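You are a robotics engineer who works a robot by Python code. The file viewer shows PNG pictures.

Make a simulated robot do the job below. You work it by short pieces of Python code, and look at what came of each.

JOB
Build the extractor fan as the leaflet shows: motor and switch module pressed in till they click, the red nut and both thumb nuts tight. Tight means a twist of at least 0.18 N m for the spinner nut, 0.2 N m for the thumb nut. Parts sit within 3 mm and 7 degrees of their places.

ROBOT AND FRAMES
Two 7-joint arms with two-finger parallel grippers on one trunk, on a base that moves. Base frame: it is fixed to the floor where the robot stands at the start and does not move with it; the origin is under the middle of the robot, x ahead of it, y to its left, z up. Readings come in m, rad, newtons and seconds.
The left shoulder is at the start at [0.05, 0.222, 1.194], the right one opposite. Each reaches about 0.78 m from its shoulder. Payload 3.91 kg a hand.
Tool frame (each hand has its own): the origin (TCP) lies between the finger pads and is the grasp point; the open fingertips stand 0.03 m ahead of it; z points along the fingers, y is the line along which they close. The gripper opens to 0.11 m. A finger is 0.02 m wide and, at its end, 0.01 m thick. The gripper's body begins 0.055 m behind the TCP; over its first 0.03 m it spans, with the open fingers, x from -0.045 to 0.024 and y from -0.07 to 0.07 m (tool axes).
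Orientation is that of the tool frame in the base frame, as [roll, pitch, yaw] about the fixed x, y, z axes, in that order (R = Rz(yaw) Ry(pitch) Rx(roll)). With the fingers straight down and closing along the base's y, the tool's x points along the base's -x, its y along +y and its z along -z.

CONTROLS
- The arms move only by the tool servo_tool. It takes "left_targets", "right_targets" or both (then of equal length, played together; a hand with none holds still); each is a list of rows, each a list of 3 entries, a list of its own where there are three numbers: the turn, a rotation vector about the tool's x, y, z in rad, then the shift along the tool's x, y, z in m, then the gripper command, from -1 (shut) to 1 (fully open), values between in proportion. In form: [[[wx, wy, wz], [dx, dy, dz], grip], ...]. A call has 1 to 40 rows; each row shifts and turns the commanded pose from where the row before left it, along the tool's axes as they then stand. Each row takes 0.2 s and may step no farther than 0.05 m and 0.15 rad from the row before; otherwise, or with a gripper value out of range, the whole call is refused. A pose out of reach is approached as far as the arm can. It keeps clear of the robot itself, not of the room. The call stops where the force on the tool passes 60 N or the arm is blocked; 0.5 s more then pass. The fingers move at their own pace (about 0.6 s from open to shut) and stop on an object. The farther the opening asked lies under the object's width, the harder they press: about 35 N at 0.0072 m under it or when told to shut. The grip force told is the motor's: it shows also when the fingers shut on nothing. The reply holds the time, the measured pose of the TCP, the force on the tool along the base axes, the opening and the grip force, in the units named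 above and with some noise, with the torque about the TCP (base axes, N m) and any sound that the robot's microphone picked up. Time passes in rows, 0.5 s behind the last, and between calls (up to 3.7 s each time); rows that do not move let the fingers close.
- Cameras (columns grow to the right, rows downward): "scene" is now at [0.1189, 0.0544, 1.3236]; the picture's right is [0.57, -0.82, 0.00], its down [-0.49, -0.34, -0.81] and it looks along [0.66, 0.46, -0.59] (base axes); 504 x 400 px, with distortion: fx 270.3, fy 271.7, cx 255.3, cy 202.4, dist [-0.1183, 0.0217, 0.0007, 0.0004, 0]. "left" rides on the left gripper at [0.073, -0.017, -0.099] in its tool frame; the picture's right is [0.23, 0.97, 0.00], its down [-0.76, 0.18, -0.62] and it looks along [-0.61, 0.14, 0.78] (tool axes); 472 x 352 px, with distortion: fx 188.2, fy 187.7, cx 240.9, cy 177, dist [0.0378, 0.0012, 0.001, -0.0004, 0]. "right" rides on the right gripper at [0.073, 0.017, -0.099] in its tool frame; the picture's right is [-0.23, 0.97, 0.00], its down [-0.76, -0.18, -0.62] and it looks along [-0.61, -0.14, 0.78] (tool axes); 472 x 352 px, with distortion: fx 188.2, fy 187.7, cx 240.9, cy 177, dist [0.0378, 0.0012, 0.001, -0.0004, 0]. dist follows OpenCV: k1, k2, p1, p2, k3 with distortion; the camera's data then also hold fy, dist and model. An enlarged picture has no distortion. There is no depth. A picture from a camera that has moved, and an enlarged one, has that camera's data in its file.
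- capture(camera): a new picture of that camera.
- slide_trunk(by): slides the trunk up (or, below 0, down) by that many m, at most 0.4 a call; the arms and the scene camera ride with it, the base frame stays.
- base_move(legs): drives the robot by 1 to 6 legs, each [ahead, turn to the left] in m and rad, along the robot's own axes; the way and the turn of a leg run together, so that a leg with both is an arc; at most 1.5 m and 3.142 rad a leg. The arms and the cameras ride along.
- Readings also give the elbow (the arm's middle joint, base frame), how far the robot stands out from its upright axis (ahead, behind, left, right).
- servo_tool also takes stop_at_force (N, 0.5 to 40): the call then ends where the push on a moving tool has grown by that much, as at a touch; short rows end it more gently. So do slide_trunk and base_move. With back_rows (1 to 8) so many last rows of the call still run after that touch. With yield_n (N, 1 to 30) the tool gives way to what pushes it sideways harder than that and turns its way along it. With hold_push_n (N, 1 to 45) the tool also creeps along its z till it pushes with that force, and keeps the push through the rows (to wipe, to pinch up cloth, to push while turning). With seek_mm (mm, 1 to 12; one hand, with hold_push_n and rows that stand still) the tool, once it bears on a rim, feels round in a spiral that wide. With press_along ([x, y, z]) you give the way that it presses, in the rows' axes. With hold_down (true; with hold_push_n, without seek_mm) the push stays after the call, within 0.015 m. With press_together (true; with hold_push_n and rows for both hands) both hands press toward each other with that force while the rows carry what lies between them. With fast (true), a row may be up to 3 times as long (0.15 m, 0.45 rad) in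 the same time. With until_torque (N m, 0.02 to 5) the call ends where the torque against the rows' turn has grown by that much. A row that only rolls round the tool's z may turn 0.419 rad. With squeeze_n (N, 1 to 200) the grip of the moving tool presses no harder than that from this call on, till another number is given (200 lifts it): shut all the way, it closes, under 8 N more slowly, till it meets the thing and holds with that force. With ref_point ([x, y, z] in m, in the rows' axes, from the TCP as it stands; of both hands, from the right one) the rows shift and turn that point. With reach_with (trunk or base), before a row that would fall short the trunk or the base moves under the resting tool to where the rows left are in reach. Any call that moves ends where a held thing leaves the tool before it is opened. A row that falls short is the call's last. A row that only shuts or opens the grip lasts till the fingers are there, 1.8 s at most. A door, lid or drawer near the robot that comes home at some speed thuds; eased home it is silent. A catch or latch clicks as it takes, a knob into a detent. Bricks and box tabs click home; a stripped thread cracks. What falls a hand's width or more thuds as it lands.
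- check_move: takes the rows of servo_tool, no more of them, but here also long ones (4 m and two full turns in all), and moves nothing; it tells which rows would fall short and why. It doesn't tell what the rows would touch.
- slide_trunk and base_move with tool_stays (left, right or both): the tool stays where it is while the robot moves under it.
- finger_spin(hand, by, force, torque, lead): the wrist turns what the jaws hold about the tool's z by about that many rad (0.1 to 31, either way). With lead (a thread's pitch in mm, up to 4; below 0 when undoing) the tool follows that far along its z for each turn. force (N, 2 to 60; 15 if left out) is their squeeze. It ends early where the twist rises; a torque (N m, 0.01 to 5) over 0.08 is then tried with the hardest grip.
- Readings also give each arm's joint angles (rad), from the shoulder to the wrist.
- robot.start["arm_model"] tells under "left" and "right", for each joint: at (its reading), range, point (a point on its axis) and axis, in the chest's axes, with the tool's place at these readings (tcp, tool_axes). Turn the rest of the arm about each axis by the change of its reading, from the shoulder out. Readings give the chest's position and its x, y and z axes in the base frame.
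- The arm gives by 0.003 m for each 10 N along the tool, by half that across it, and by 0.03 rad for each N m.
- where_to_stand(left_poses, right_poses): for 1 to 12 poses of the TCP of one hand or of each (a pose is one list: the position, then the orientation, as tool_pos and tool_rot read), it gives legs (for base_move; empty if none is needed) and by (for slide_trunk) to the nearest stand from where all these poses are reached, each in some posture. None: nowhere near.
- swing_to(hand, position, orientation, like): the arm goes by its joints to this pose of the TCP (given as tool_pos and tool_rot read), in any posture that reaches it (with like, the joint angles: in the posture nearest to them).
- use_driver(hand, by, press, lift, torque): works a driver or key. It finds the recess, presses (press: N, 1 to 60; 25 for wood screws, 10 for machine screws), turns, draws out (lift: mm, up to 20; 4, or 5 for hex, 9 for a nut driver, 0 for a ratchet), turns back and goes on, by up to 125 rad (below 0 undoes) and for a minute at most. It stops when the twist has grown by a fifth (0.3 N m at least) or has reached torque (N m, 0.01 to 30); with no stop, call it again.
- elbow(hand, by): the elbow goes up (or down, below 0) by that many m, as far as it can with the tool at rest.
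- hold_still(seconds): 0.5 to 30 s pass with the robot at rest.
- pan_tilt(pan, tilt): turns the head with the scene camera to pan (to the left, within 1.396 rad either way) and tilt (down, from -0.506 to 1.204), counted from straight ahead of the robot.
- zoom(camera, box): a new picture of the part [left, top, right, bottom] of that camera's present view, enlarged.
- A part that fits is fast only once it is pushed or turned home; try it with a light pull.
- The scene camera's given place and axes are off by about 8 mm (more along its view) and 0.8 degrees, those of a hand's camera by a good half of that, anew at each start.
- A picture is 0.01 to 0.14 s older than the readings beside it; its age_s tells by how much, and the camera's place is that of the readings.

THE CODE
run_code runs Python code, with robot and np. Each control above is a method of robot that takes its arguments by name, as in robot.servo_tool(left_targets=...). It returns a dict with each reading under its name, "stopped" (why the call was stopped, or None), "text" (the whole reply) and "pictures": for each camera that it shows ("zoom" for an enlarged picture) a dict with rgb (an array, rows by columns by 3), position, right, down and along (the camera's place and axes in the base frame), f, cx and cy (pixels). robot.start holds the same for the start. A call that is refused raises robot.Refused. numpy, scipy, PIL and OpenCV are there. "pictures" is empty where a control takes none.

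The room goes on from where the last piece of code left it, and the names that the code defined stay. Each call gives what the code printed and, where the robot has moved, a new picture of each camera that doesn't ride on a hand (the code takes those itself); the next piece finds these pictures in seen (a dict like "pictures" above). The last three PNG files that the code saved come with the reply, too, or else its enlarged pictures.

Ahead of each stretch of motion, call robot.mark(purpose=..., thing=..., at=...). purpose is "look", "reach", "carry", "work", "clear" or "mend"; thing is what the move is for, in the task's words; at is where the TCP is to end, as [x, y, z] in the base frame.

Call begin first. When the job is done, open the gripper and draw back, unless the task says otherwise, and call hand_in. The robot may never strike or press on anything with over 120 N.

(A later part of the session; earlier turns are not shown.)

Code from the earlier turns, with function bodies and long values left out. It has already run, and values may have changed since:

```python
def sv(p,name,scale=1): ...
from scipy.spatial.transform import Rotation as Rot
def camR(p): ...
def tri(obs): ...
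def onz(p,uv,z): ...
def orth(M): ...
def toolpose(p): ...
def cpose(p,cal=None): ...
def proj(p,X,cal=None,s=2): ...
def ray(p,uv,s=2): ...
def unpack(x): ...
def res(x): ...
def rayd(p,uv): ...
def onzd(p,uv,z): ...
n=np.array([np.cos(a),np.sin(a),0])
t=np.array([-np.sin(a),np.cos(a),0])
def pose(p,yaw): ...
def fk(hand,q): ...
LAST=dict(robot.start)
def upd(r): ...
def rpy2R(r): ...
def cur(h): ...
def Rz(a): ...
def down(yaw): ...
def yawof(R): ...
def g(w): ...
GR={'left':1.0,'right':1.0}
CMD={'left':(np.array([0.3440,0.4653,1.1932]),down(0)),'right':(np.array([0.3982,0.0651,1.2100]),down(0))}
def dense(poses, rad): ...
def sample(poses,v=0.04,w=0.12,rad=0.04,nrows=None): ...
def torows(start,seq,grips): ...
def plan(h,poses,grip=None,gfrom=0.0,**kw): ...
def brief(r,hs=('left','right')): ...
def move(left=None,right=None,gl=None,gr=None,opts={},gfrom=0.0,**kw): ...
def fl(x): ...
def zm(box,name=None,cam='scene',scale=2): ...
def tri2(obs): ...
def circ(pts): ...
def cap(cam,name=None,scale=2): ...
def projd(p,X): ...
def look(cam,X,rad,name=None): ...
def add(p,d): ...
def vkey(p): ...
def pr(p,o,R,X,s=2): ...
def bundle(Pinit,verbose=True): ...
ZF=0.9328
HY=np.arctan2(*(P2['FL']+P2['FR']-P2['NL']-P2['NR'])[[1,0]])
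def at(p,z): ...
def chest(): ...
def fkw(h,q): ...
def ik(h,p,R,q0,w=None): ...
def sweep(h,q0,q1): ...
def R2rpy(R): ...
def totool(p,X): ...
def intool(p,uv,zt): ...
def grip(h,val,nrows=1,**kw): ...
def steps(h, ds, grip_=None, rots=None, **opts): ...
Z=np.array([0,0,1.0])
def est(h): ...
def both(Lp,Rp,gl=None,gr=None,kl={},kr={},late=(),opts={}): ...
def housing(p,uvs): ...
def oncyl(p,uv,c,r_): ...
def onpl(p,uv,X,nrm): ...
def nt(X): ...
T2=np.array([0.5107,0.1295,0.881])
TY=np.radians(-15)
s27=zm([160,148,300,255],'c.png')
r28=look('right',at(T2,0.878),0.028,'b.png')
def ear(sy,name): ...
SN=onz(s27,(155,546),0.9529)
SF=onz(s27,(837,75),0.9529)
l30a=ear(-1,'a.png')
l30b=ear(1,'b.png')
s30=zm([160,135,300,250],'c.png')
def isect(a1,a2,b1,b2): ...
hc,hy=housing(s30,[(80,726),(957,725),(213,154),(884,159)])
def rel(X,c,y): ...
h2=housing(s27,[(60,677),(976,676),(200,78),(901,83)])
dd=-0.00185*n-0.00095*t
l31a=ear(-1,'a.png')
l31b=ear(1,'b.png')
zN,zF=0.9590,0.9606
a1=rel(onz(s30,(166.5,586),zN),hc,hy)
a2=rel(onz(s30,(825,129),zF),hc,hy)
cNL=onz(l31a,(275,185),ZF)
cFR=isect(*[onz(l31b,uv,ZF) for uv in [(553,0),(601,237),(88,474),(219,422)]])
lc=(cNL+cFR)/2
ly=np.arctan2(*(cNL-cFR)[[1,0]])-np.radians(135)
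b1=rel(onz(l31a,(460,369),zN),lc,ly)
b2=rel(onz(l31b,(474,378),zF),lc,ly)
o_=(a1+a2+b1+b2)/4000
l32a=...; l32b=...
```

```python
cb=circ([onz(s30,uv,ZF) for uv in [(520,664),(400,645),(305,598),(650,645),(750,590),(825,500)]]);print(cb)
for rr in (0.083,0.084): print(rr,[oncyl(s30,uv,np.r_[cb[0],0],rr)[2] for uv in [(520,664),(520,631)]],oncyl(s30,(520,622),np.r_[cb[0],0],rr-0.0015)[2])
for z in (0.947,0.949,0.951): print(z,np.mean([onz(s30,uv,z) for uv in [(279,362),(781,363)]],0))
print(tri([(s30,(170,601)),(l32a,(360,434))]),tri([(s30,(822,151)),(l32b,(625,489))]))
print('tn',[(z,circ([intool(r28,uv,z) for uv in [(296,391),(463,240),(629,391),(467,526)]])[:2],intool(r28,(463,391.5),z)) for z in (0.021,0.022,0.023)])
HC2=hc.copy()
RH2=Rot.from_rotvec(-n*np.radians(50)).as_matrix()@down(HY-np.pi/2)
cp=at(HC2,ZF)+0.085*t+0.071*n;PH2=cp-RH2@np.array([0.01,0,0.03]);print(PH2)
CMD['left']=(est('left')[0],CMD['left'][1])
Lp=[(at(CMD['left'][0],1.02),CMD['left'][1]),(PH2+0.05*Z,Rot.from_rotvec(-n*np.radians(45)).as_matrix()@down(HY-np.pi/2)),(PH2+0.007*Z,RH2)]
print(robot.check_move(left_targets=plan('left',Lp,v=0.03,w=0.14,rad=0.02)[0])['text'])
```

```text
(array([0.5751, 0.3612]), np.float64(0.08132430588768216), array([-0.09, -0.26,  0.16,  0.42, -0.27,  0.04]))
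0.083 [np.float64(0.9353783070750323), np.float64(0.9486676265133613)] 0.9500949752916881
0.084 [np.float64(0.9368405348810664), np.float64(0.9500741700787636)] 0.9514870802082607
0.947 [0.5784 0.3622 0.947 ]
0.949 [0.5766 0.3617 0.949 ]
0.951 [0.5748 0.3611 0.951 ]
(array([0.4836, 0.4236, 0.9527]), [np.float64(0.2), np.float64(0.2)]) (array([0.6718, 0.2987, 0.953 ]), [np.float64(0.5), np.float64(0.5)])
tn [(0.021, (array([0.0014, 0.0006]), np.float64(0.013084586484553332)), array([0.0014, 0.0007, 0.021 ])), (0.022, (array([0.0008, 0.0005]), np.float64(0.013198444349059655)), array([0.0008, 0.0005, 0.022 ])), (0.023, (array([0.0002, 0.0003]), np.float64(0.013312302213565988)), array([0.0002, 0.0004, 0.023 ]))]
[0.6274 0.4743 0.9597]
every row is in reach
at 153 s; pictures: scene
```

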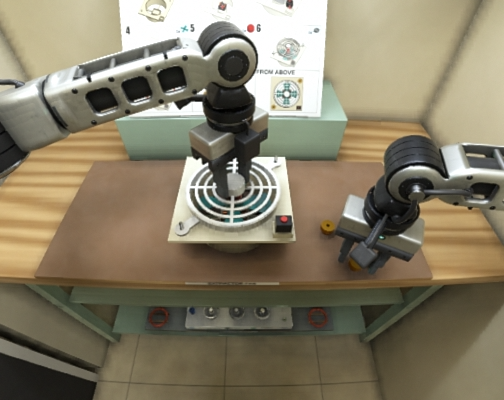

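```python
robot.mark(purpose='clear',thing='grille',at=fl(at(CMD['left'][0],1.02)))
r=upd(robot.servo_tool(left_targets=[[[0,0,0],[0,0,0],g(0.056)]],right_targets=[[[0,0,0],[0,0,0],-1.0]]));GR['left']=g(0.056);GR['right']=-1.0;brief(r)
r33=look('right',at(T2,0.878),0.028,'a.png');ZT=est('right')[0][2];print(ZT)
CMD['left']=(est('left')[0],CMD['left'][1]);Lp[0]=(at(CMD['left'][0],1.02),CMD['left'][1])
robot.mark(purpose='reach',thing='housing',at=fl(PH2))
r=move(left=Lp,gl=g(0.014),gfrom=0.5,v=0.03,w=0.14,rad=0.02);print(est('left'))
cap('left','b.png')
s33=zm([160,135,300,250],'c.png')
```

```text
t 154.0 stopped: None
left [0.5735 0.359  0.9818] yaw -123.62 z [ 0.0038  0.0011 -1.    ] err mm [-1.6 -0.6  0.1] F [-0.1, -0.1, 0.8] M [0.01, 0.01, 0.0] open 0.0557 gf 0.0 q [1.368, 0.304, -1.382, 1.595, 1.377, -1.7, -1.087] elb [0.4193, 0.6027, 1.1364]
right [0.5109 0.1283 0.9028] yaw -15.05 z [-0.0004 -0.0015 -1.    ] err mm [-1.1 -1.  -1.6] F [-0.4, -0.9, 0.5] M [-0.01, 0.01, 0.0] open 0.0232 gf 34.9 q [1.351, 0.944, -1.702, 2.185, -1.857, 1.401, -1.415] elb [0.4604, -0.1499, 1.1485]
  * left_mean force : [1.2, 0.03, -0.03]
  * right_mean force : [0.04, 0.28, 0.08]
  * left joints allow a turn about the tool's z of : [1.92, -4.189]
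  * right joints allow a turn about the tool's z of : [4.538, -1.571]
0.903646748625913
t 156.9 stopped: None
left [0.6284 0.4752 0.968 ] yaw -78.53 z [ 0.1466 -0.7508 -0.6441] err mm [1.  0.9 1.3] F [-0.3, -0.4, 0.2] M [-0.01, -0.02, -0.01] open 0.014 gf 0.0 q [0.967, 0.684, -0.929, 1.361, 1.85, -1.269, -1.143] elb [0.3221, 0.687, 1.0667]
  * left joints allow a turn about the tool's z of : [1.745, -4.538]
(array([0.6282, 0.4754, 0.967 ]), array([[-0.128 ,  0.9806,  0.1482],
       [ 0.6302,  0.1959, -0.7513],
       [-0.7658, -0.0028, -0.6431]]))
at 157 s; pictures: scene, a.png, b.png, c.png
```

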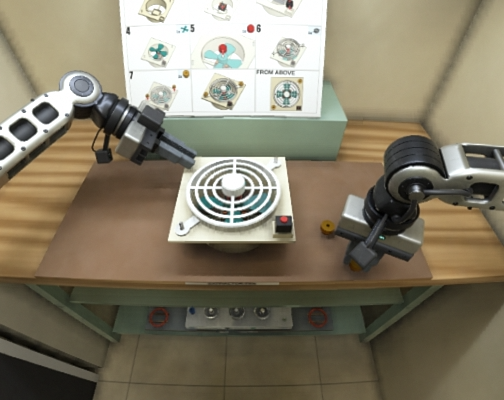

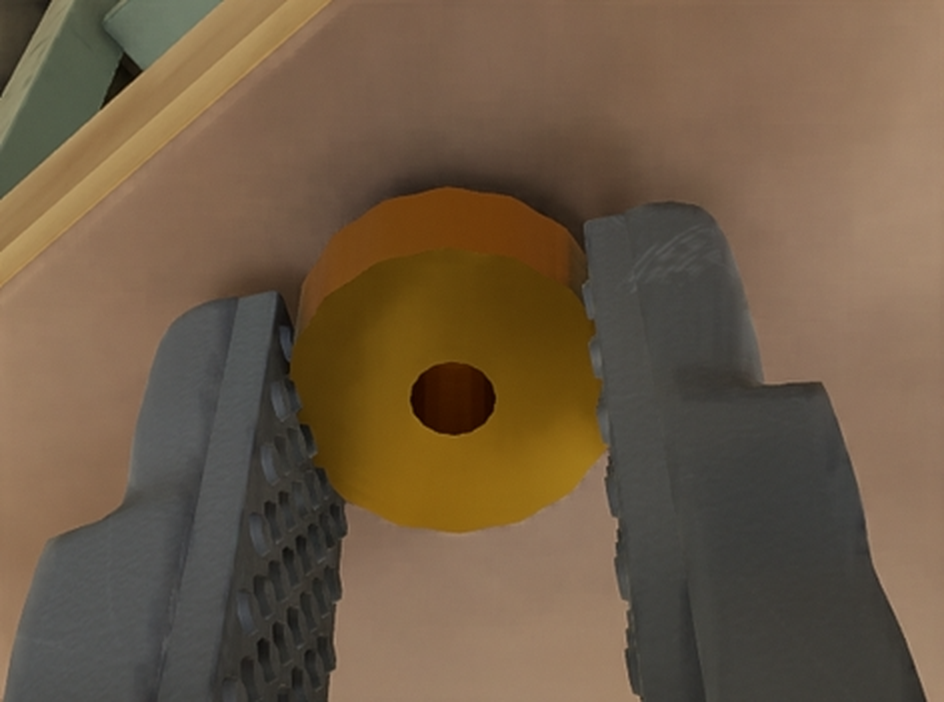

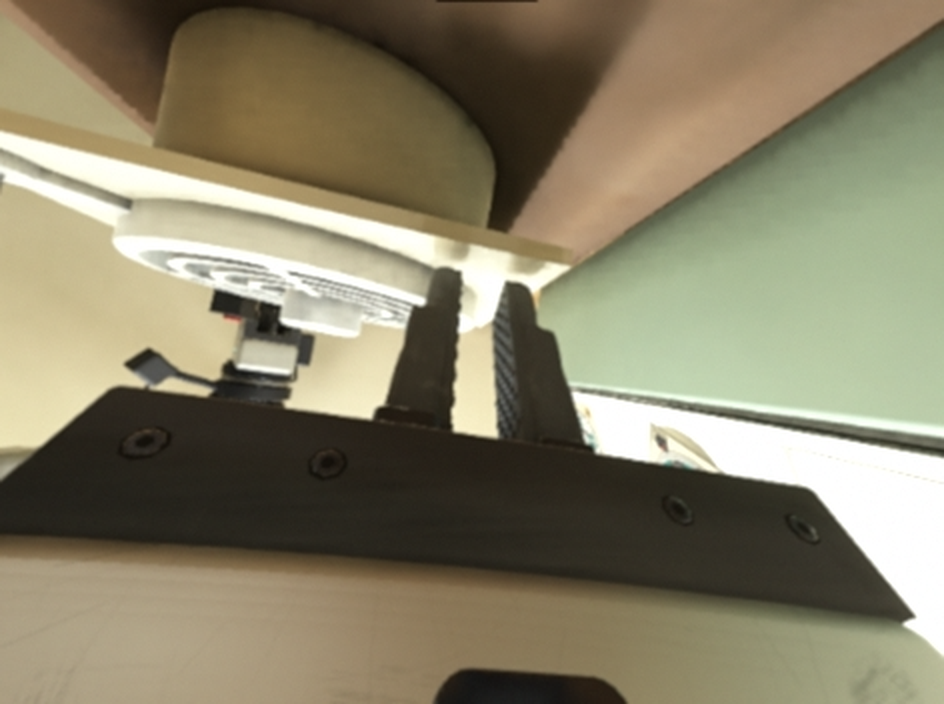

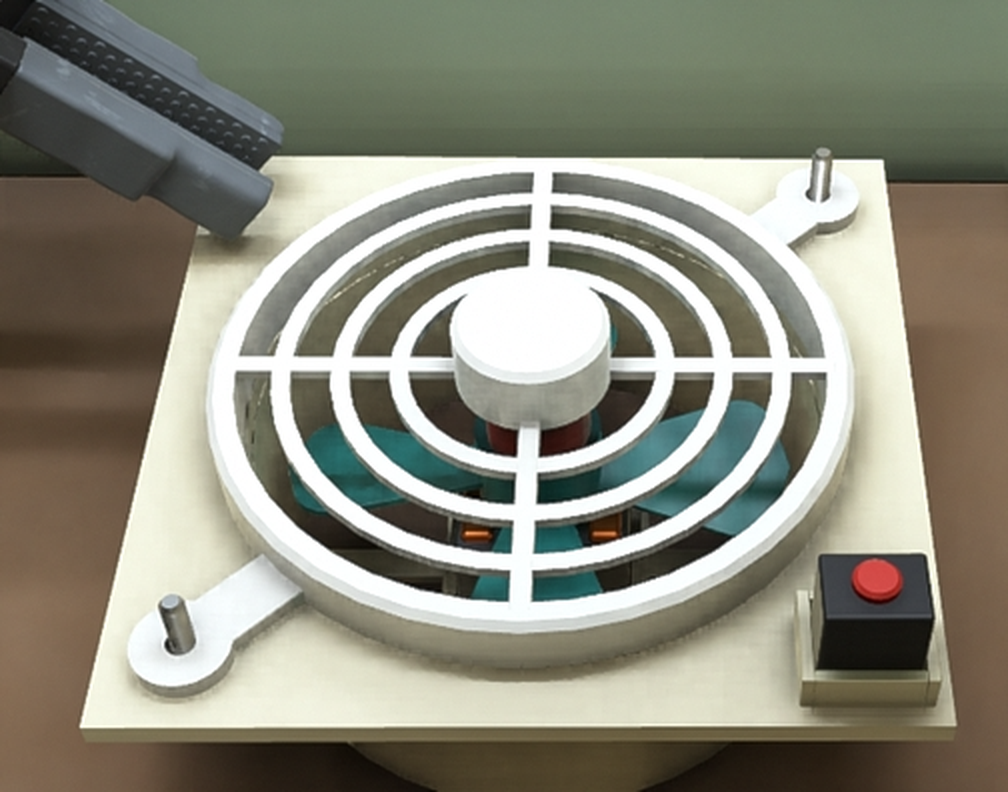

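```python
robot.mark(purpose='work',thing='housing (held down)',at=fl(PH2))
r=steps('left',[-0.002*Z-0.001*t,-0.002*Z-0.001*t,-0.001*Z,0*Z,0*Z,0*Z,0*Z],hold_push_n=8,press_along=fl(CMD['left'][1].T@(-Z)),hold_down=True)
no=intool(r33,(453,399),0.0222);print(no)
sS=look('scene',at(SF,0.945),0.025,'c.png')
SF=np.array([0.6715,0.2985,0.9529]);SN=np.array([0.4835,0.4233,0.9529])
robot.mark(purpose='carry',thing='thumb nut',at=fl(at(SF,1.003)))
r=move(right=[(at(CMD['right'][0],1.01),down(TY)),(at(SF,1.04),down(TY-0.3)),(at(SF,1.003),down(TY-0.3))],v=0.04,rad=0.035)
print(est('right'))
r34=look('right',at(SF,0.955),0.03,'a.png')
s34=look('scene',at(SF,0.955),0.025,'b.png')
```

```text
t 158.7 stopped: None
left [0.6295 0.4725 0.9607] yaw -79.04 z [ 0.1531 -0.756  -0.6364] err mm [1.7 0.2 0. ] F [0.3, -0.6, 8.1] M [-0.13, 0.06, -0.02] open 0.0141 gf 0.0 q [0.951, 0.675, -0.923, 1.351, 1.85, -1.258, -1.164] elb [0.3227, 0.6862, 1.0618]
  * left_mean force : [-0.14, -0.05, 9.08]
  * left_still pressing with : 8
  * right_mean force : [-0.18, -0.02, 0.24]
  * left joints allow a turn about the tool's z of : [1.745, -4.538]
[ 0.001  -0.0002  0.0222]
t 161.3 stopped: None
right [0.6689 0.2992 1.0016] yaw -32.06 z [ 0.003  -0.0085 -1.    ] err mm [-2.6  0.7 -1.4] F [-0.1, -0.6, -1.2] M [0.0, -0.02, 0.02] open 0.0232 gf 34.6 q [1.557, 0.244, -1.557, 1.213, -1.593, 1.581, -1.422] elb [0.5317, 0.0439, 1.1897]
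  * left_still pressing with : 8
  * right joints allow a turn about the tool's z of : [4.363, -1.571]
(array([0.6687, 0.2989, 1.0024]), array([[-0.8481,  0.5298,  0.004 ],
       [ 0.5297,  0.8481, -0.0093],
       [-0.0083, -0.0057, -0.9999]]))
at 161 s; pictures: scene, c.png, a.png, b.png
```

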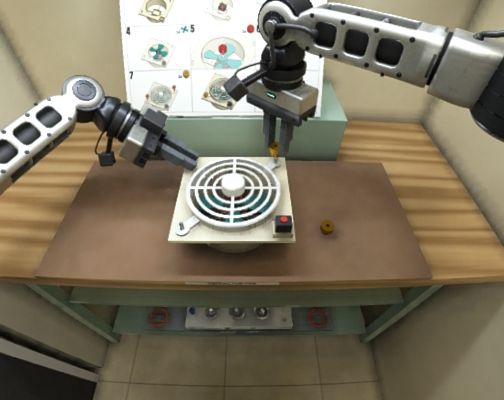

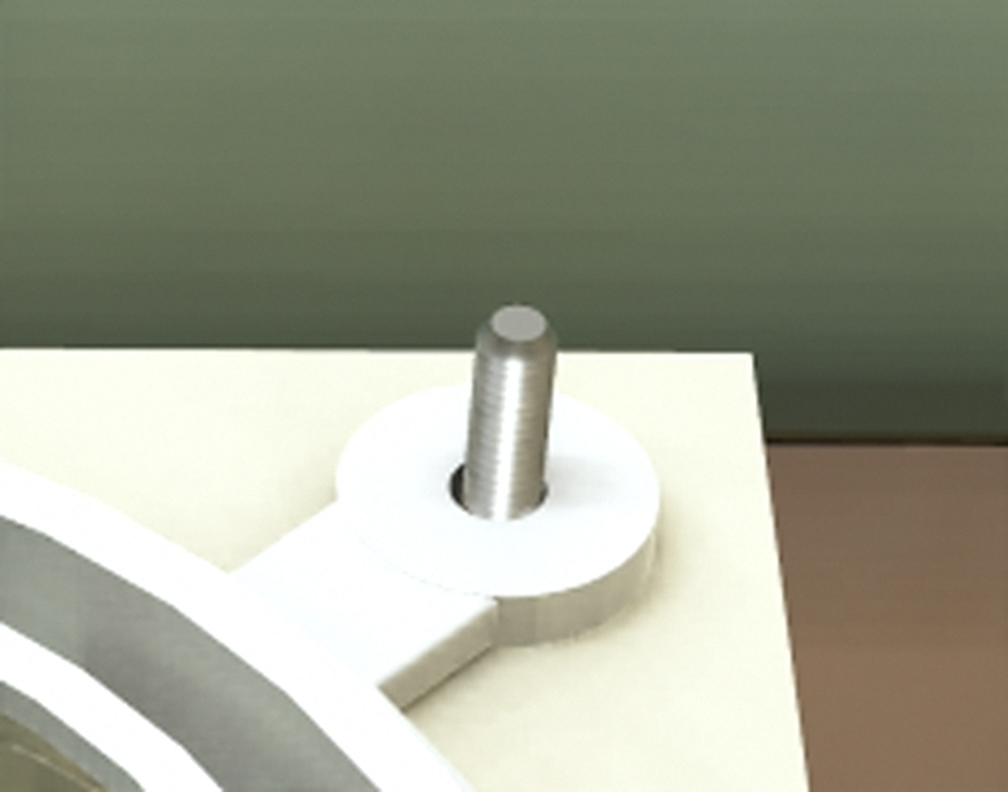

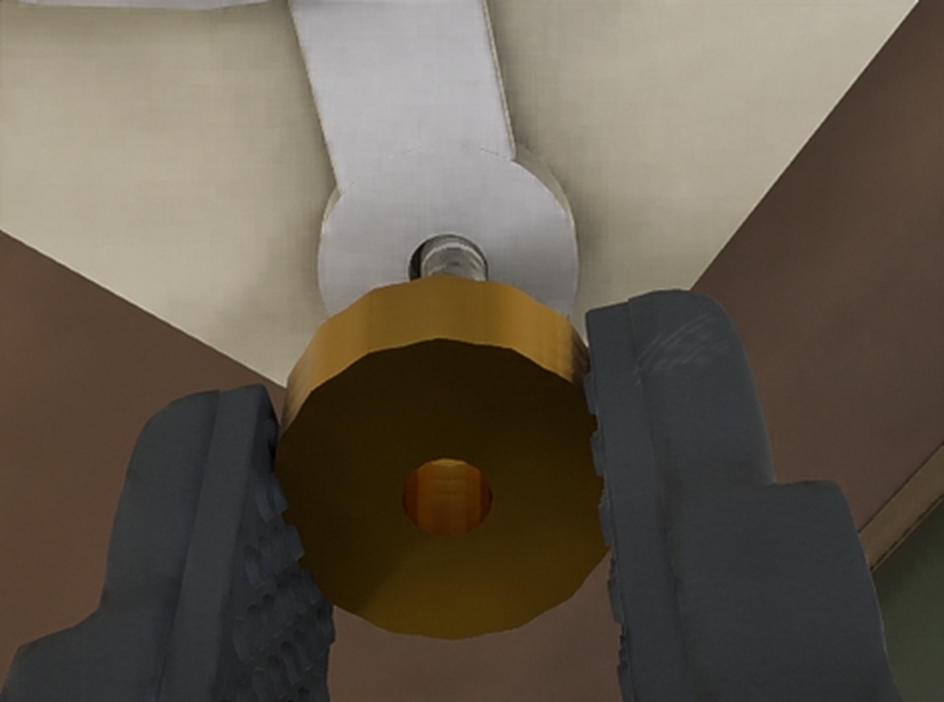

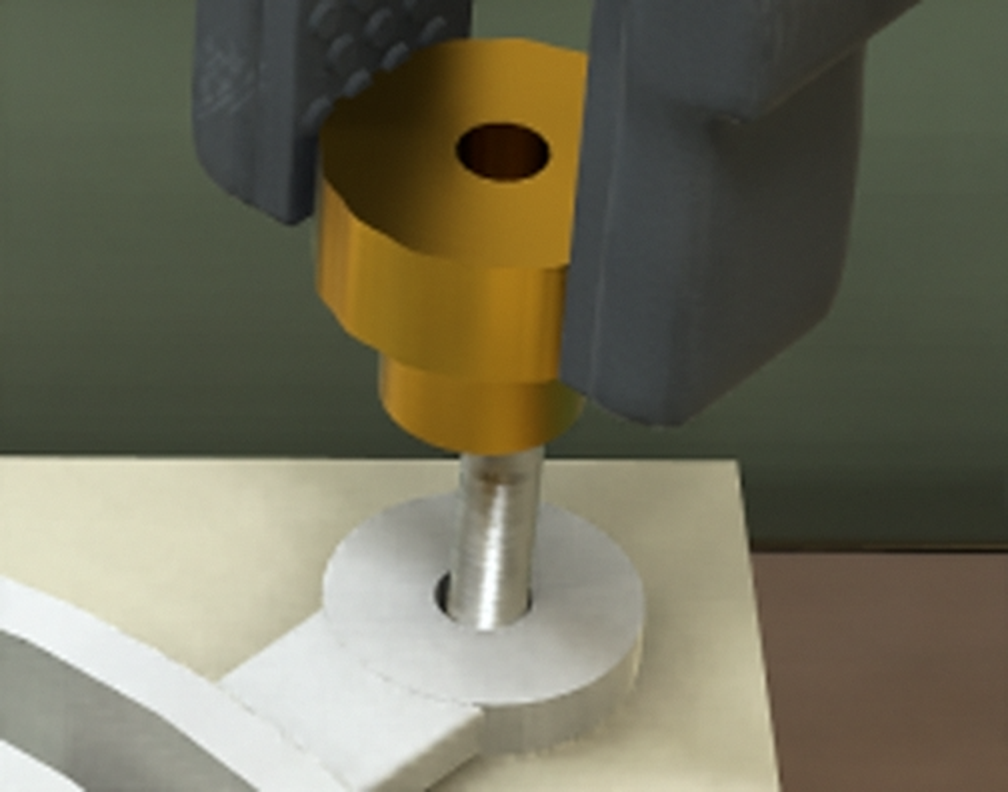

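```python
N1,e1=tri([(r34,(447.5,498)),(s34,(503,152))]);E1,e2=tri([(r34,(448,272)),(s34,(483,600))]);S1,e3=tri([(r34,(454,272)),(s34,(489,600))])
print(N1,e1,E1,e2,S1,e3,totool(r34,N1))
zt=1.0024-0.0222
print('right',onz(r34,(447.5,498),zt),onz(r34,(454,272),0.9378))
print('scene',onz(s34,(503,152),zt),onz(s34,(482,391),1.0024-0.0431),onz(s34,(502,432),0.9529),onz(s34,(489,600),0.9378))
```

```text
[0.6675 0.2998 0.9811] [np.float64(0.5), np.float64(0.5)] [0.6689 0.2982 0.939 ] [np.float64(0.4), np.float64(0.4)] [0.6697 0.298  0.9381] [np.float64(0.2), np.float64(0.2)] [0.0015 0.     0.0222]
right [0.6683 0.2989 0.9802] [0.6699 0.2978 0.9378]
scene [0.6682 0.3002 0.9802] [0.6676 0.3    0.9593] [0.6711 0.2985 0.9529] [0.6699 0.2982 0.9378]
at 161 s; pictures: none, as the robot has not moved
```

```python
def tiltstep(h,d,rv):
    p,R=CMD[h];seq=[(p+0.6*d,Rot.from_rotvec(0.6*np.array(rv)).as_matrix()@R),(p+d,Rot.from_rotvec(rv).as_matrix()@R)]
    r=upd(robot.servo_tool(**{h+'_targets':torows(CMD[h],seq,[GR[h]]*2)}));CMD[h]=seq[-1];brief(r,(h,));return r
r=tiltstep('right',np.array([0.0022,-0.0017,-0.004]),[0.006,0.001,0]);e_=est('right');print(e_)
r35=look('right',at(SF,0.955),0.03,'a.png')
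s35=look('scene',at(SF,0.955),0.025,'b.png')
```

```text
t 162.1 stopped: None
right [0.6733 0.2972 0.9968] yaw -32.12 z [ 0.0045  0.0014 -1.    ] err mm [-0.4  0.4 -2.2] F [0.3, 0.0, -0.9] M [0.0, 0.02, -0.02] open 0.0232 gf 34.9 q [1.548, 0.251, -1.557, 1.206, -1.597, 1.569, -1.436] elb [0.5339, 0.0397, 1.1842]
  * left_still pressing with : 8
  * right joints allow a turn about the tool's z of : [4.363, -1.571]
(array([0.6727, 0.2959, 0.9978]), array([[-0.8472,  0.5313,  0.0042],
       [ 0.5313,  0.8472,  0.0002],
       [-0.0035,  0.0025, -1.    ]]))
at 162 s; pictures: scene, a.png, b.png
```

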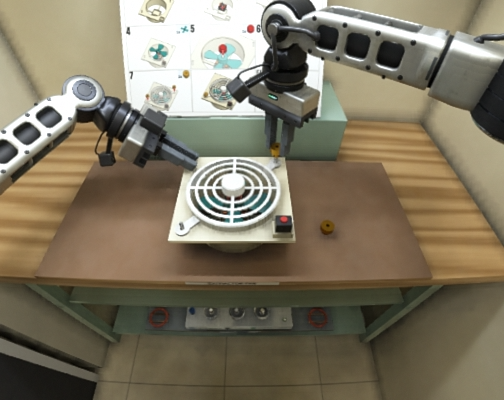

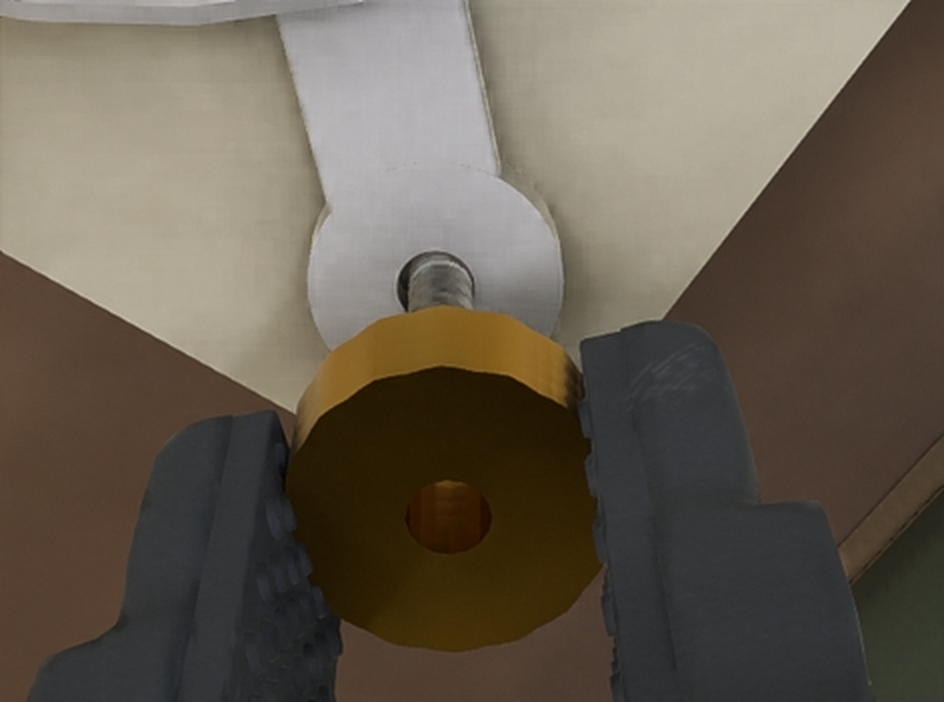

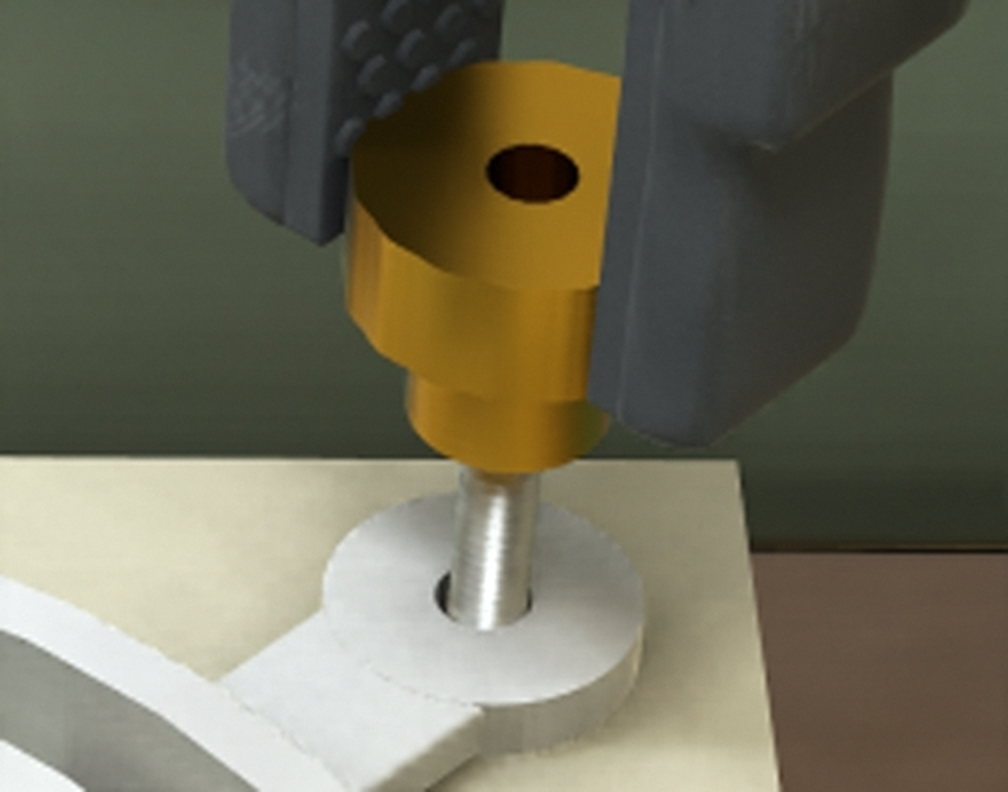

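```python
N1,e1=tri([(r35,(448.5,517)),(s35,(532,174))]);S1,e3=tri([(r35,(441.5,289)),(s35,(489,600))]);print(N1,e1,S1,e3)
zt=0.9977-0.0222
d1=onz(r35,(441.5,289),0.9378)-onz(r35,(448.5,517),zt);d2=onz(s35,(489,600),0.9378)-onz(s35,(532,174),zt);d3=onz(s35,(502,432),0.9529)-onz(s35,(509,411),0.9546)
print(S1-N1,d1,d2,d3)
dd=at((S1-N1+d1+d2+d3)/4,0);print(dd);assert np.linalg.norm(dd)<0.0025
robot.mark(purpose='carry',thing='thumb nut',at=fl(at(SF,0.985)))
r=steps('right',[0.8*dd-0.0005*Z]+[-0.001*Z]*3+[-0.002*Z]*3+[-0.0012*Z]*8,stop_at_force=4);print(est('right'))
r36=look('right',at(SF,0.955),0.03,'a.png')
s36=look('scene',at(SF,0.955),0.025,'b.png')
```

```text
[0.67   0.2972 0.9782] [np.float64(1.1), np.float64(1.1)] [0.6692 0.2973 0.9392] [np.float64(1.0), np.float64(1.0)]
[-0.0009  0.     -0.0391] [-0.0019  0.001  -0.0377] [-0.0024 -0.0001 -0.0377] [-0.0004  0.0003 -0.0017]
[-0.0014  0.0003  0.    ]
t 165.3 stopped: stopped in row 13 (right hand): the force on the tool changed by as much as was asked; the commanded pose now lies on the row's line, as far along as the tool got
right [0.6703 0.2967 0.9859] yaw -32.12 z [ 0.0003  0.0005 -1.    ] err mm [-2.3 -0.3  0. ] F [-0.2, 0.3, -0.9] M [0.0, -0.14, 0.01] open 0.0232 gf 35.5 q [1.527, 0.253, -1.566, 1.211, -1.607, 1.55, -1.433] elb [0.5332, 0.0405, 1.1818]
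  * left_still pressing with : 8
  * right joints allow a turn about the tool's z of : [4.363, -1.571]
  * stopped in row 13 (right hand) : the force on the tool changed by as much as was asked; the commanded pose now lies on the row's line, as far along as the tool got
(array([0.6712, 0.2959, 0.9857]), array([[-0.8476,  0.5306,  0.0015],
       [ 0.5306,  0.8476, -0.0003],
       [-0.0014,  0.0006, -1.    ]]))
at 165 s; pictures: scene, a.png, b.png
```

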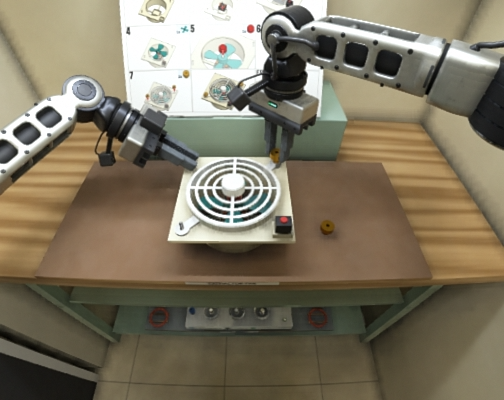

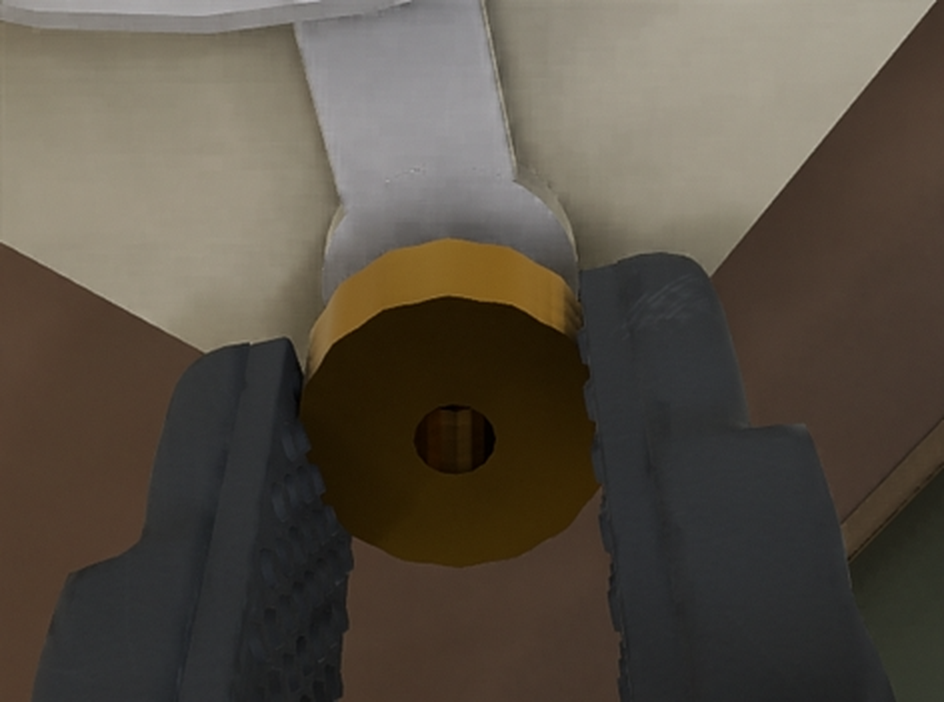

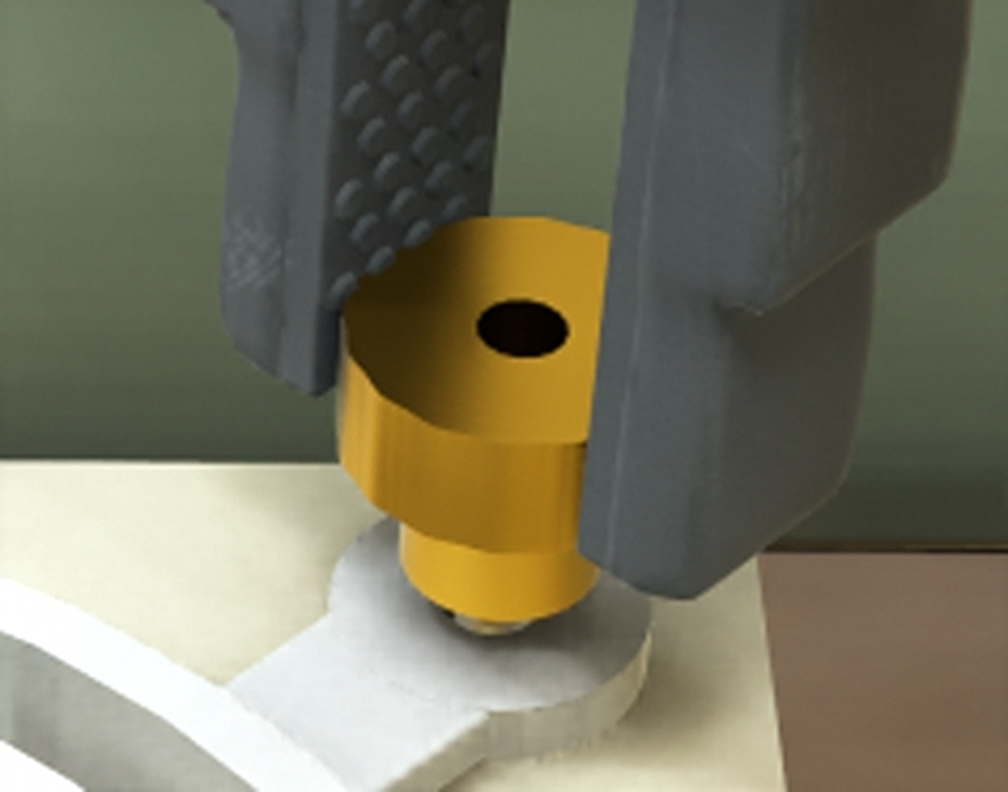

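```python
robot.mark(purpose='work',thing='thumb nut',at=fl(at(SF,0.981)))
r=upd(robot.finger_spin(hand='right',by=31,force=15,torque=0.29,lead=1.0));brief(r)
print(est('right'))
r37=look('right',at(SF,0.955),0.03,'a.png')
s37=look('scene',at(SF,0.955),0.025,'b.png')
s37b=zm([160,135,300,250],'c.png')
print(r['text'][-200:])
```

```text
t 230.5 stopped: the twist at the wrist rose to the torque asked for
left [0.6292 0.4723 0.9608] yaw -78.93 z [ 0.1546 -0.7557 -0.6364] err mm [ 1.4 -0.   0.1] F [0.2, -0.7, 7.3] M [-0.15, 0.06, 0.02] open 0.014 gf 0.0 q [0.948, 0.674, -0.92, 1.353, 1.847, -1.258, -1.162] elb [0.3195, 0.6857, 1.0637]
right [0.6686 0.2966 0.9836] yaw 169.63 z [ 0.0123  0.0116 -0.9999] err mm [-4.  -0.4 -2.3] F [0.1, -0.1, 0.1] M [-0.02, 0.0, 0.02] open 0.0373 gf 0.1 q [1.475, 0.262, -1.485, 1.234, -1.682, 1.583, 1.335] elb [0.5341, 0.0381, 1.167]
  * left_mean force : [0.04, 0.21, 8.24]
  * left_still pressing with : 8
  * right_mean force : [-0.26, 0.12, -0.23]
  * fingers rolled : 25.674
  * strokes : 11
(array([0.6693, 0.296 , 0.984 ]), array([[ 0.9838, -0.1788,  0.0112],
       [-0.1789, -0.9838,  0.0123],
       [ 0.0088, -0.0141, -0.9999]]))
.9818, 0.1899, 0.0006], [-0.1899, 0.9818, 0.0002], [-0.0006, -0.0003, 1.0]]
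head pan, tilt: [0.0, 0.848]
fingers rolled: 25.674
strokes: 11
stopped: the twist at the wrist rose to the torque asked for
at 231 s; pictures: scene, a.png, b.png, c.png
```

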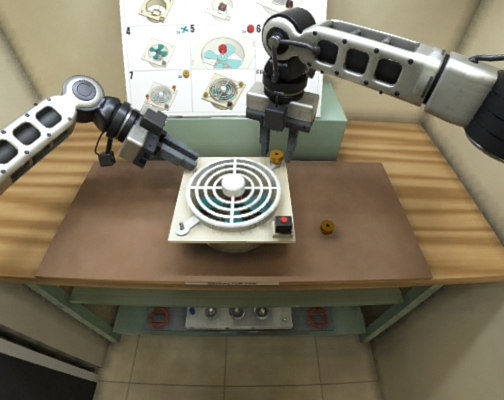

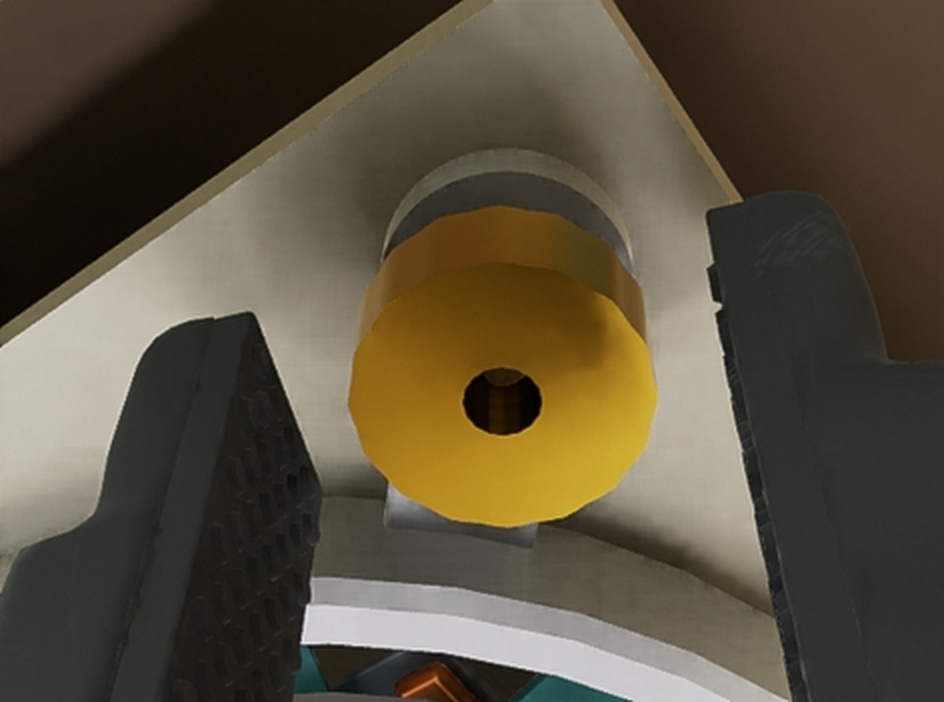

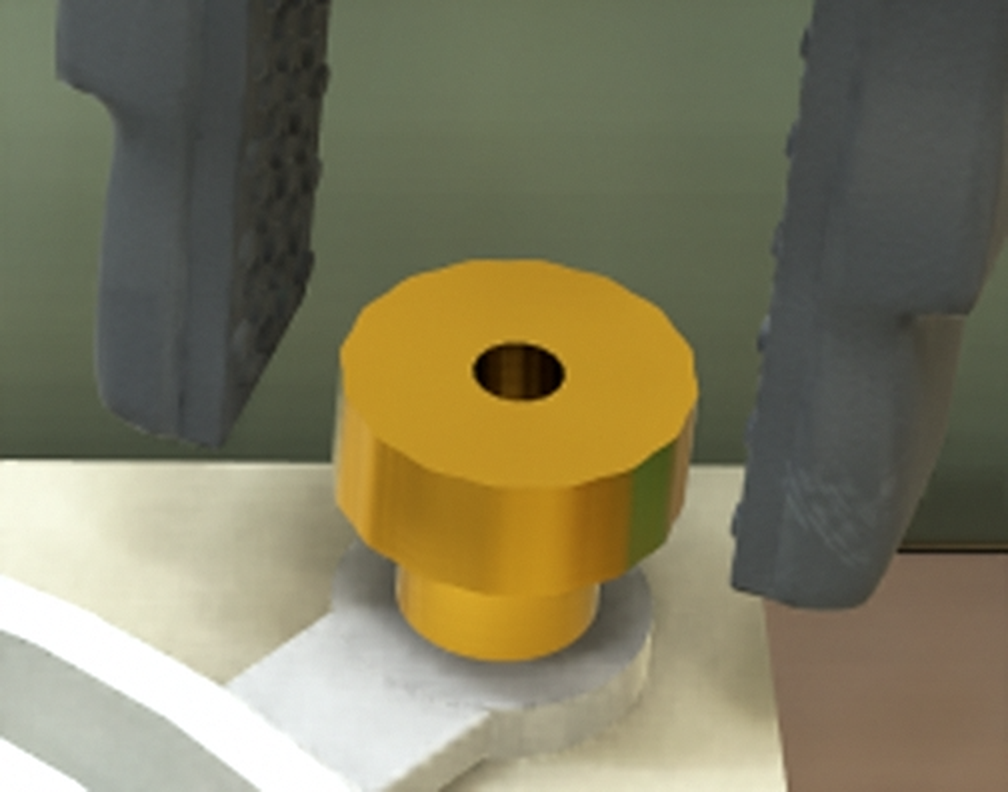

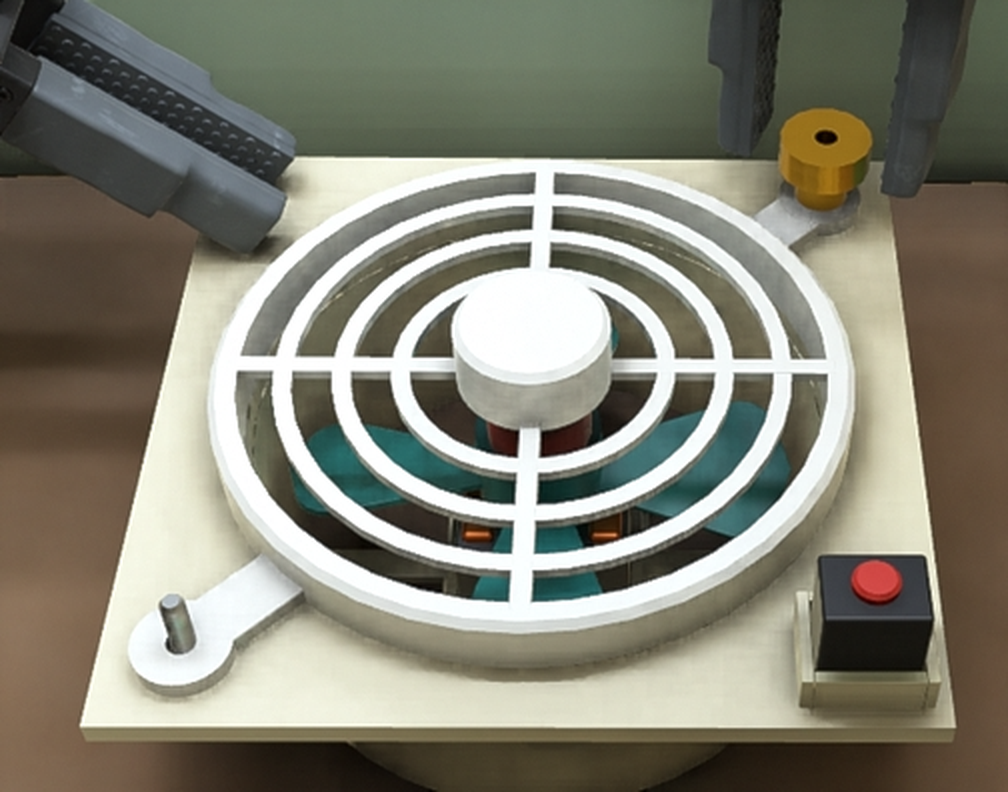

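```python
def boxpts(x,y,z,k=7): return np.array(np.meshgrid(np.linspace(*x,k),np.linspace(*y,k),np.linspace(*z,k))).reshape(3,-1).T
def hull(sg): return np.vstack([boxpts((-.026,.026),(-.07,.07),(-.11,-.055)),boxpts((-.046,-.024),(-.035,.035),(-.115,-.06)),boxpts((.065,.105),(sg*.019-.018,sg*.019+.018),(-.13,-.092),4),boxpts((-.04,.04),(-.04,.04),(-.23,-.11))])
from scipy.spatial import cKDTree
eL=est('left');tree=cKDTree(eL[0]+hull(-1)@eL[1].T)
print([(y,round(tree.query(at(SN,0.981)+hull(1)@down(HY+np.radians(y)).T)[0].min(),3)) for y in range(60,-300,-20)])
e_=est('right');y0=yawof(e_[1]);CMD['right']=(e_[0],e_[1])
T1=np.array([0.5791,0.1808,0.881]);TY1=HY-np.radians(95)
Rp=[(at(e_[0],1.015),down(y0)),(at(T1,1.0),down(TY1)),(at(T1,0.935),down(TY1))]
txt=robot.check_move(right_targets=plan('right',Rp,v=0.035,w=0.145,rad=0.015)[0])['text'];print(txt);assert txt.startswith('every')
robot.mark(purpose='reach',thing='thumb nut',at=fl(at(T1,0.935)))
r=move(right=Rp,gr=g(0.043),v=0.035,w=0.145,rad=0.015);print(est('right'))
r38=look('right',at(T1,0.878),0.03,'a.png')
```

```text
[(60, np.float64(0.045)), (40, np.float64(0.053)), (20, np.float64(0.053)), (0, np.float64(0.044)), (-20, np.float64(0.035)), (-40, np.float64(0.027)), (-60, np.float64(0.031)), (-80, np.float64(0.027)), (-100, np.float64(0.036)), (-120, np.float64(0.025)), (-140, np.float64(0.03)), (-160, np.float64(0.036)), (-180, np.float64(0.055)), (-200, np.float64(0.035)), (-220, np.float64(0.027)), (-240, np.float64(0.031)), (-260, np.float64(0.027)), (-280, np.float64(0.039))]
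every row is in reach
t 234.4 stopped: None
right [0.579  0.183  0.9338] yaw -83.63 z [-0.0063 -0.0027 -1.    ] err mm [-0.1  2.2 -1.2] F [-0.2, -0.8, 0.2] M [0.01, 0.0, 0.0] open 0.043 gf 0.0 q [1.36, 0.723, -1.543, 1.876, -1.749, 1.517, -0.333] elb [0.497, -0.0907, 1.1419]
  * left_still pressing with : 8
  * right joints allow a turn about the tool's z of : [3.316, -2.618]
(array([0.5792, 0.1818, 0.9343]), array([[-0.1105,  0.9939, -0.0068],
       [ 0.9939,  0.1104, -0.0031],
       [-0.0023, -0.0071, -1.    ]]))
at 234 s; pictures: scene, a.png
```

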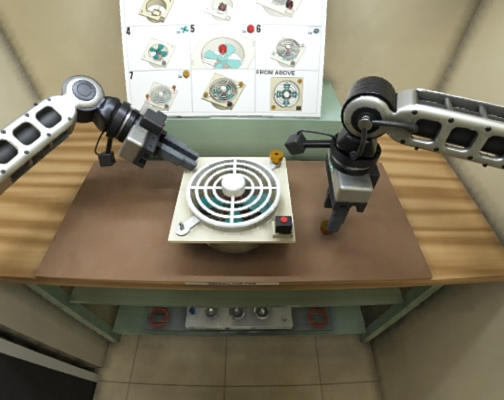

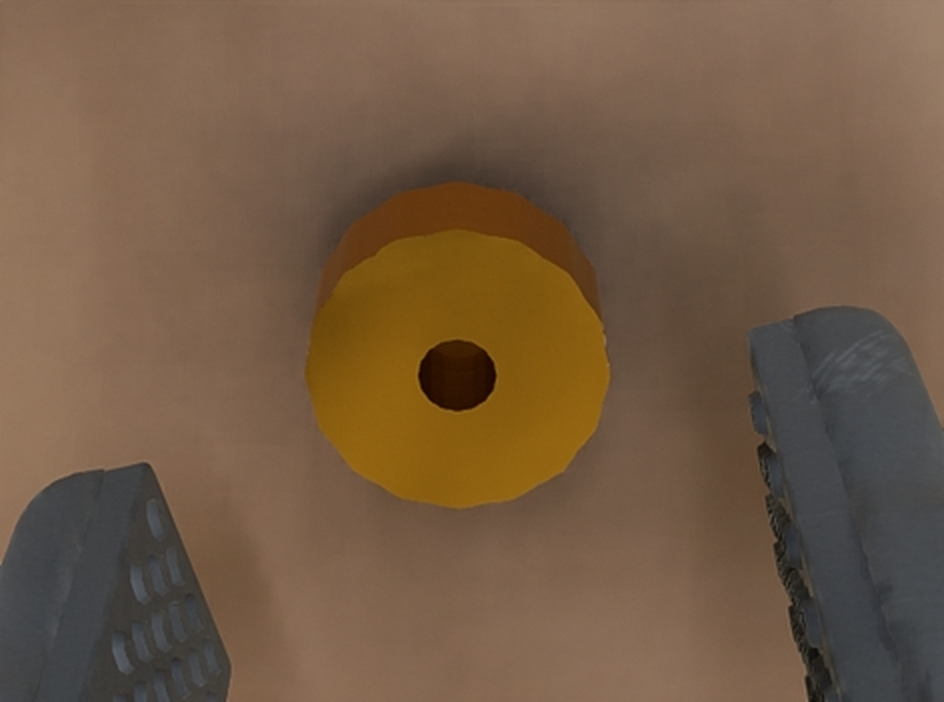

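```python
c=onz(r38,(457.5,375.5),0.8811);dr=at(c-toolpose(r38)[0],0);print(c,dr)
tr=at(CMD['right'][0]+0.7*dr,CMD['right'][0][2]-(0.9343-0.9028))
r=move(right=[(tr,Rot.from_rotvec([0.001,-0.003,0]).as_matrix()@down(TY1))],v=0.015);e_=est('right');print(e_)
r39=look('right',at(T1,0.878),0.028,'a.png')
print(proj(r39,toolpose(r39)[0]+toolpose(r39)[1]@np.array([0,0,e_[0][2]-0.8811])))
```

```text
[0.5776 0.1812 0.8811] [-0.0018 -0.0006  0.    ]
t 235.7 stopped: None
right [0.5771 0.18   0.9043] yaw -83.69 z [ 0.0025  0.0013 -1.    ] err mm [-0.7 -0.3  0.8] F [0.0, 0.0, -0.2] M [0.02, -0.02, -0.02] open 0.043 gf 0.1 q [1.302, 0.717, -1.574, 1.861, -1.819, 1.457, -0.332] elb [0.4931, -0.093, 1.1287]
  * left_still pressing with : 8
  * right joints allow a turn about the tool's z of : [3.491, -2.618]
(array([0.5771, 0.1802, 0.9043]), array([[-0.1104,  0.9939,  0.0016],
       [ 0.9939,  0.1104, -0.0008],
       [-0.0009,  0.0015, -1.    ]]))
[449.6804 384.5013]
at 236 s; pictures: scene, a.png
```

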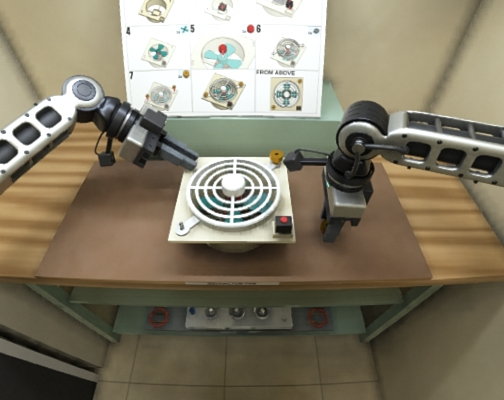

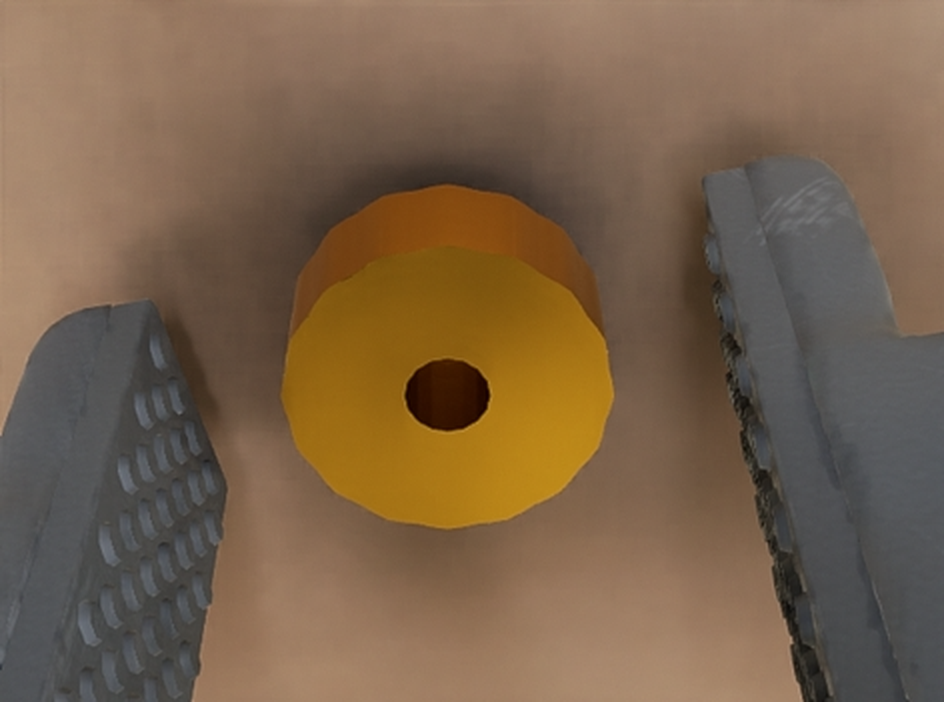

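```python
o_=intool(r39,(447.5,395),0.0232);print(o_)
r=steps('right',[0.6*(CMD['right'][1]@np.r_[o_[:2],0])-0.0007*Z,0*Z],grip_=[GR['right'],-1.0]);ZT=est('right')[0][2];print(ZT)
assert 0.021<LAST['right_opening']<0.027
TY2=HY+np.radians(8)
Rp=[(at(CMD['right'][0],1.04),down(TY1+0.1)),(at(SN,1.04),down(TY2)),(at(SN,1.001),down(TY2))]
txt=robot.check_move(right_targets=plan('right',Rp,v=0.035,w=0.145,rad=0.03)[0])['text'];print(txt);assert txt.startswith('every')
sSN=look('scene',at(SN,0.955),0.025,'c.png')
robot.mark(purpose='carry',thing='thumb nut',at=fl(at(SN,1.001)))
r=move(right=Rp,v=0.035,w=0.145,rad=0.03);e_=est('right');print(e_)
r40=look('right',at(SN,0.955),0.03,'a.png')
s40=look('scene',at(SN,0.955),0.025,'b.png')
```

```text
[-0.0009 -0.0004  0.0232]
t 236.4 stopped: None
right [0.578  0.1805 0.9023] yaw -83.69 z [ 0.0035  0.0014 -1.    ] err mm [ 0.3  0.7 -0.5] F [-0.4, -0.6, 2.7] M [-0.03, 0.03, 0.0] open 0.0248 gf 34.9 q [1.302, 0.719, -1.576, 1.861, -1.82, 1.456, -0.333] elb [0.495, -0.0939, 1.1314]
  * left_still pressing with : 8
  * right joints allow a turn about the tool's z of : [3.665, -2.618]
0.902565170183574
every row is in reach
t 240.6 stopped: None
right [0.4843 0.4235 1.001 ] yaw 19.34 z [-0.0014 -0.0022 -1.    ] err mm [0.8 0.2 0. ] F [0.4, 0.0, -0.5] M [-0.03, -0.01, -0.02] open 0.0248 gf 34.8 q [1.515, -0.073, -1.527, 1.497, -1.627, 1.616, -1.719] elb [0.5195, 0.1389, 1.1796]
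  * left_still pressing with : 8
  * right joints allow a turn about the tool's z of : [4.712, -1.222]
(array([0.4843, 0.4231, 1.0005]), array([[-0.9435, -0.3313, -0.0007],
       [-0.3313,  0.9435, -0.0021],
       [ 0.0013, -0.0017, -1.    ]]))
at 241 s; pictures: scene, c.png, a.png, b.png
```

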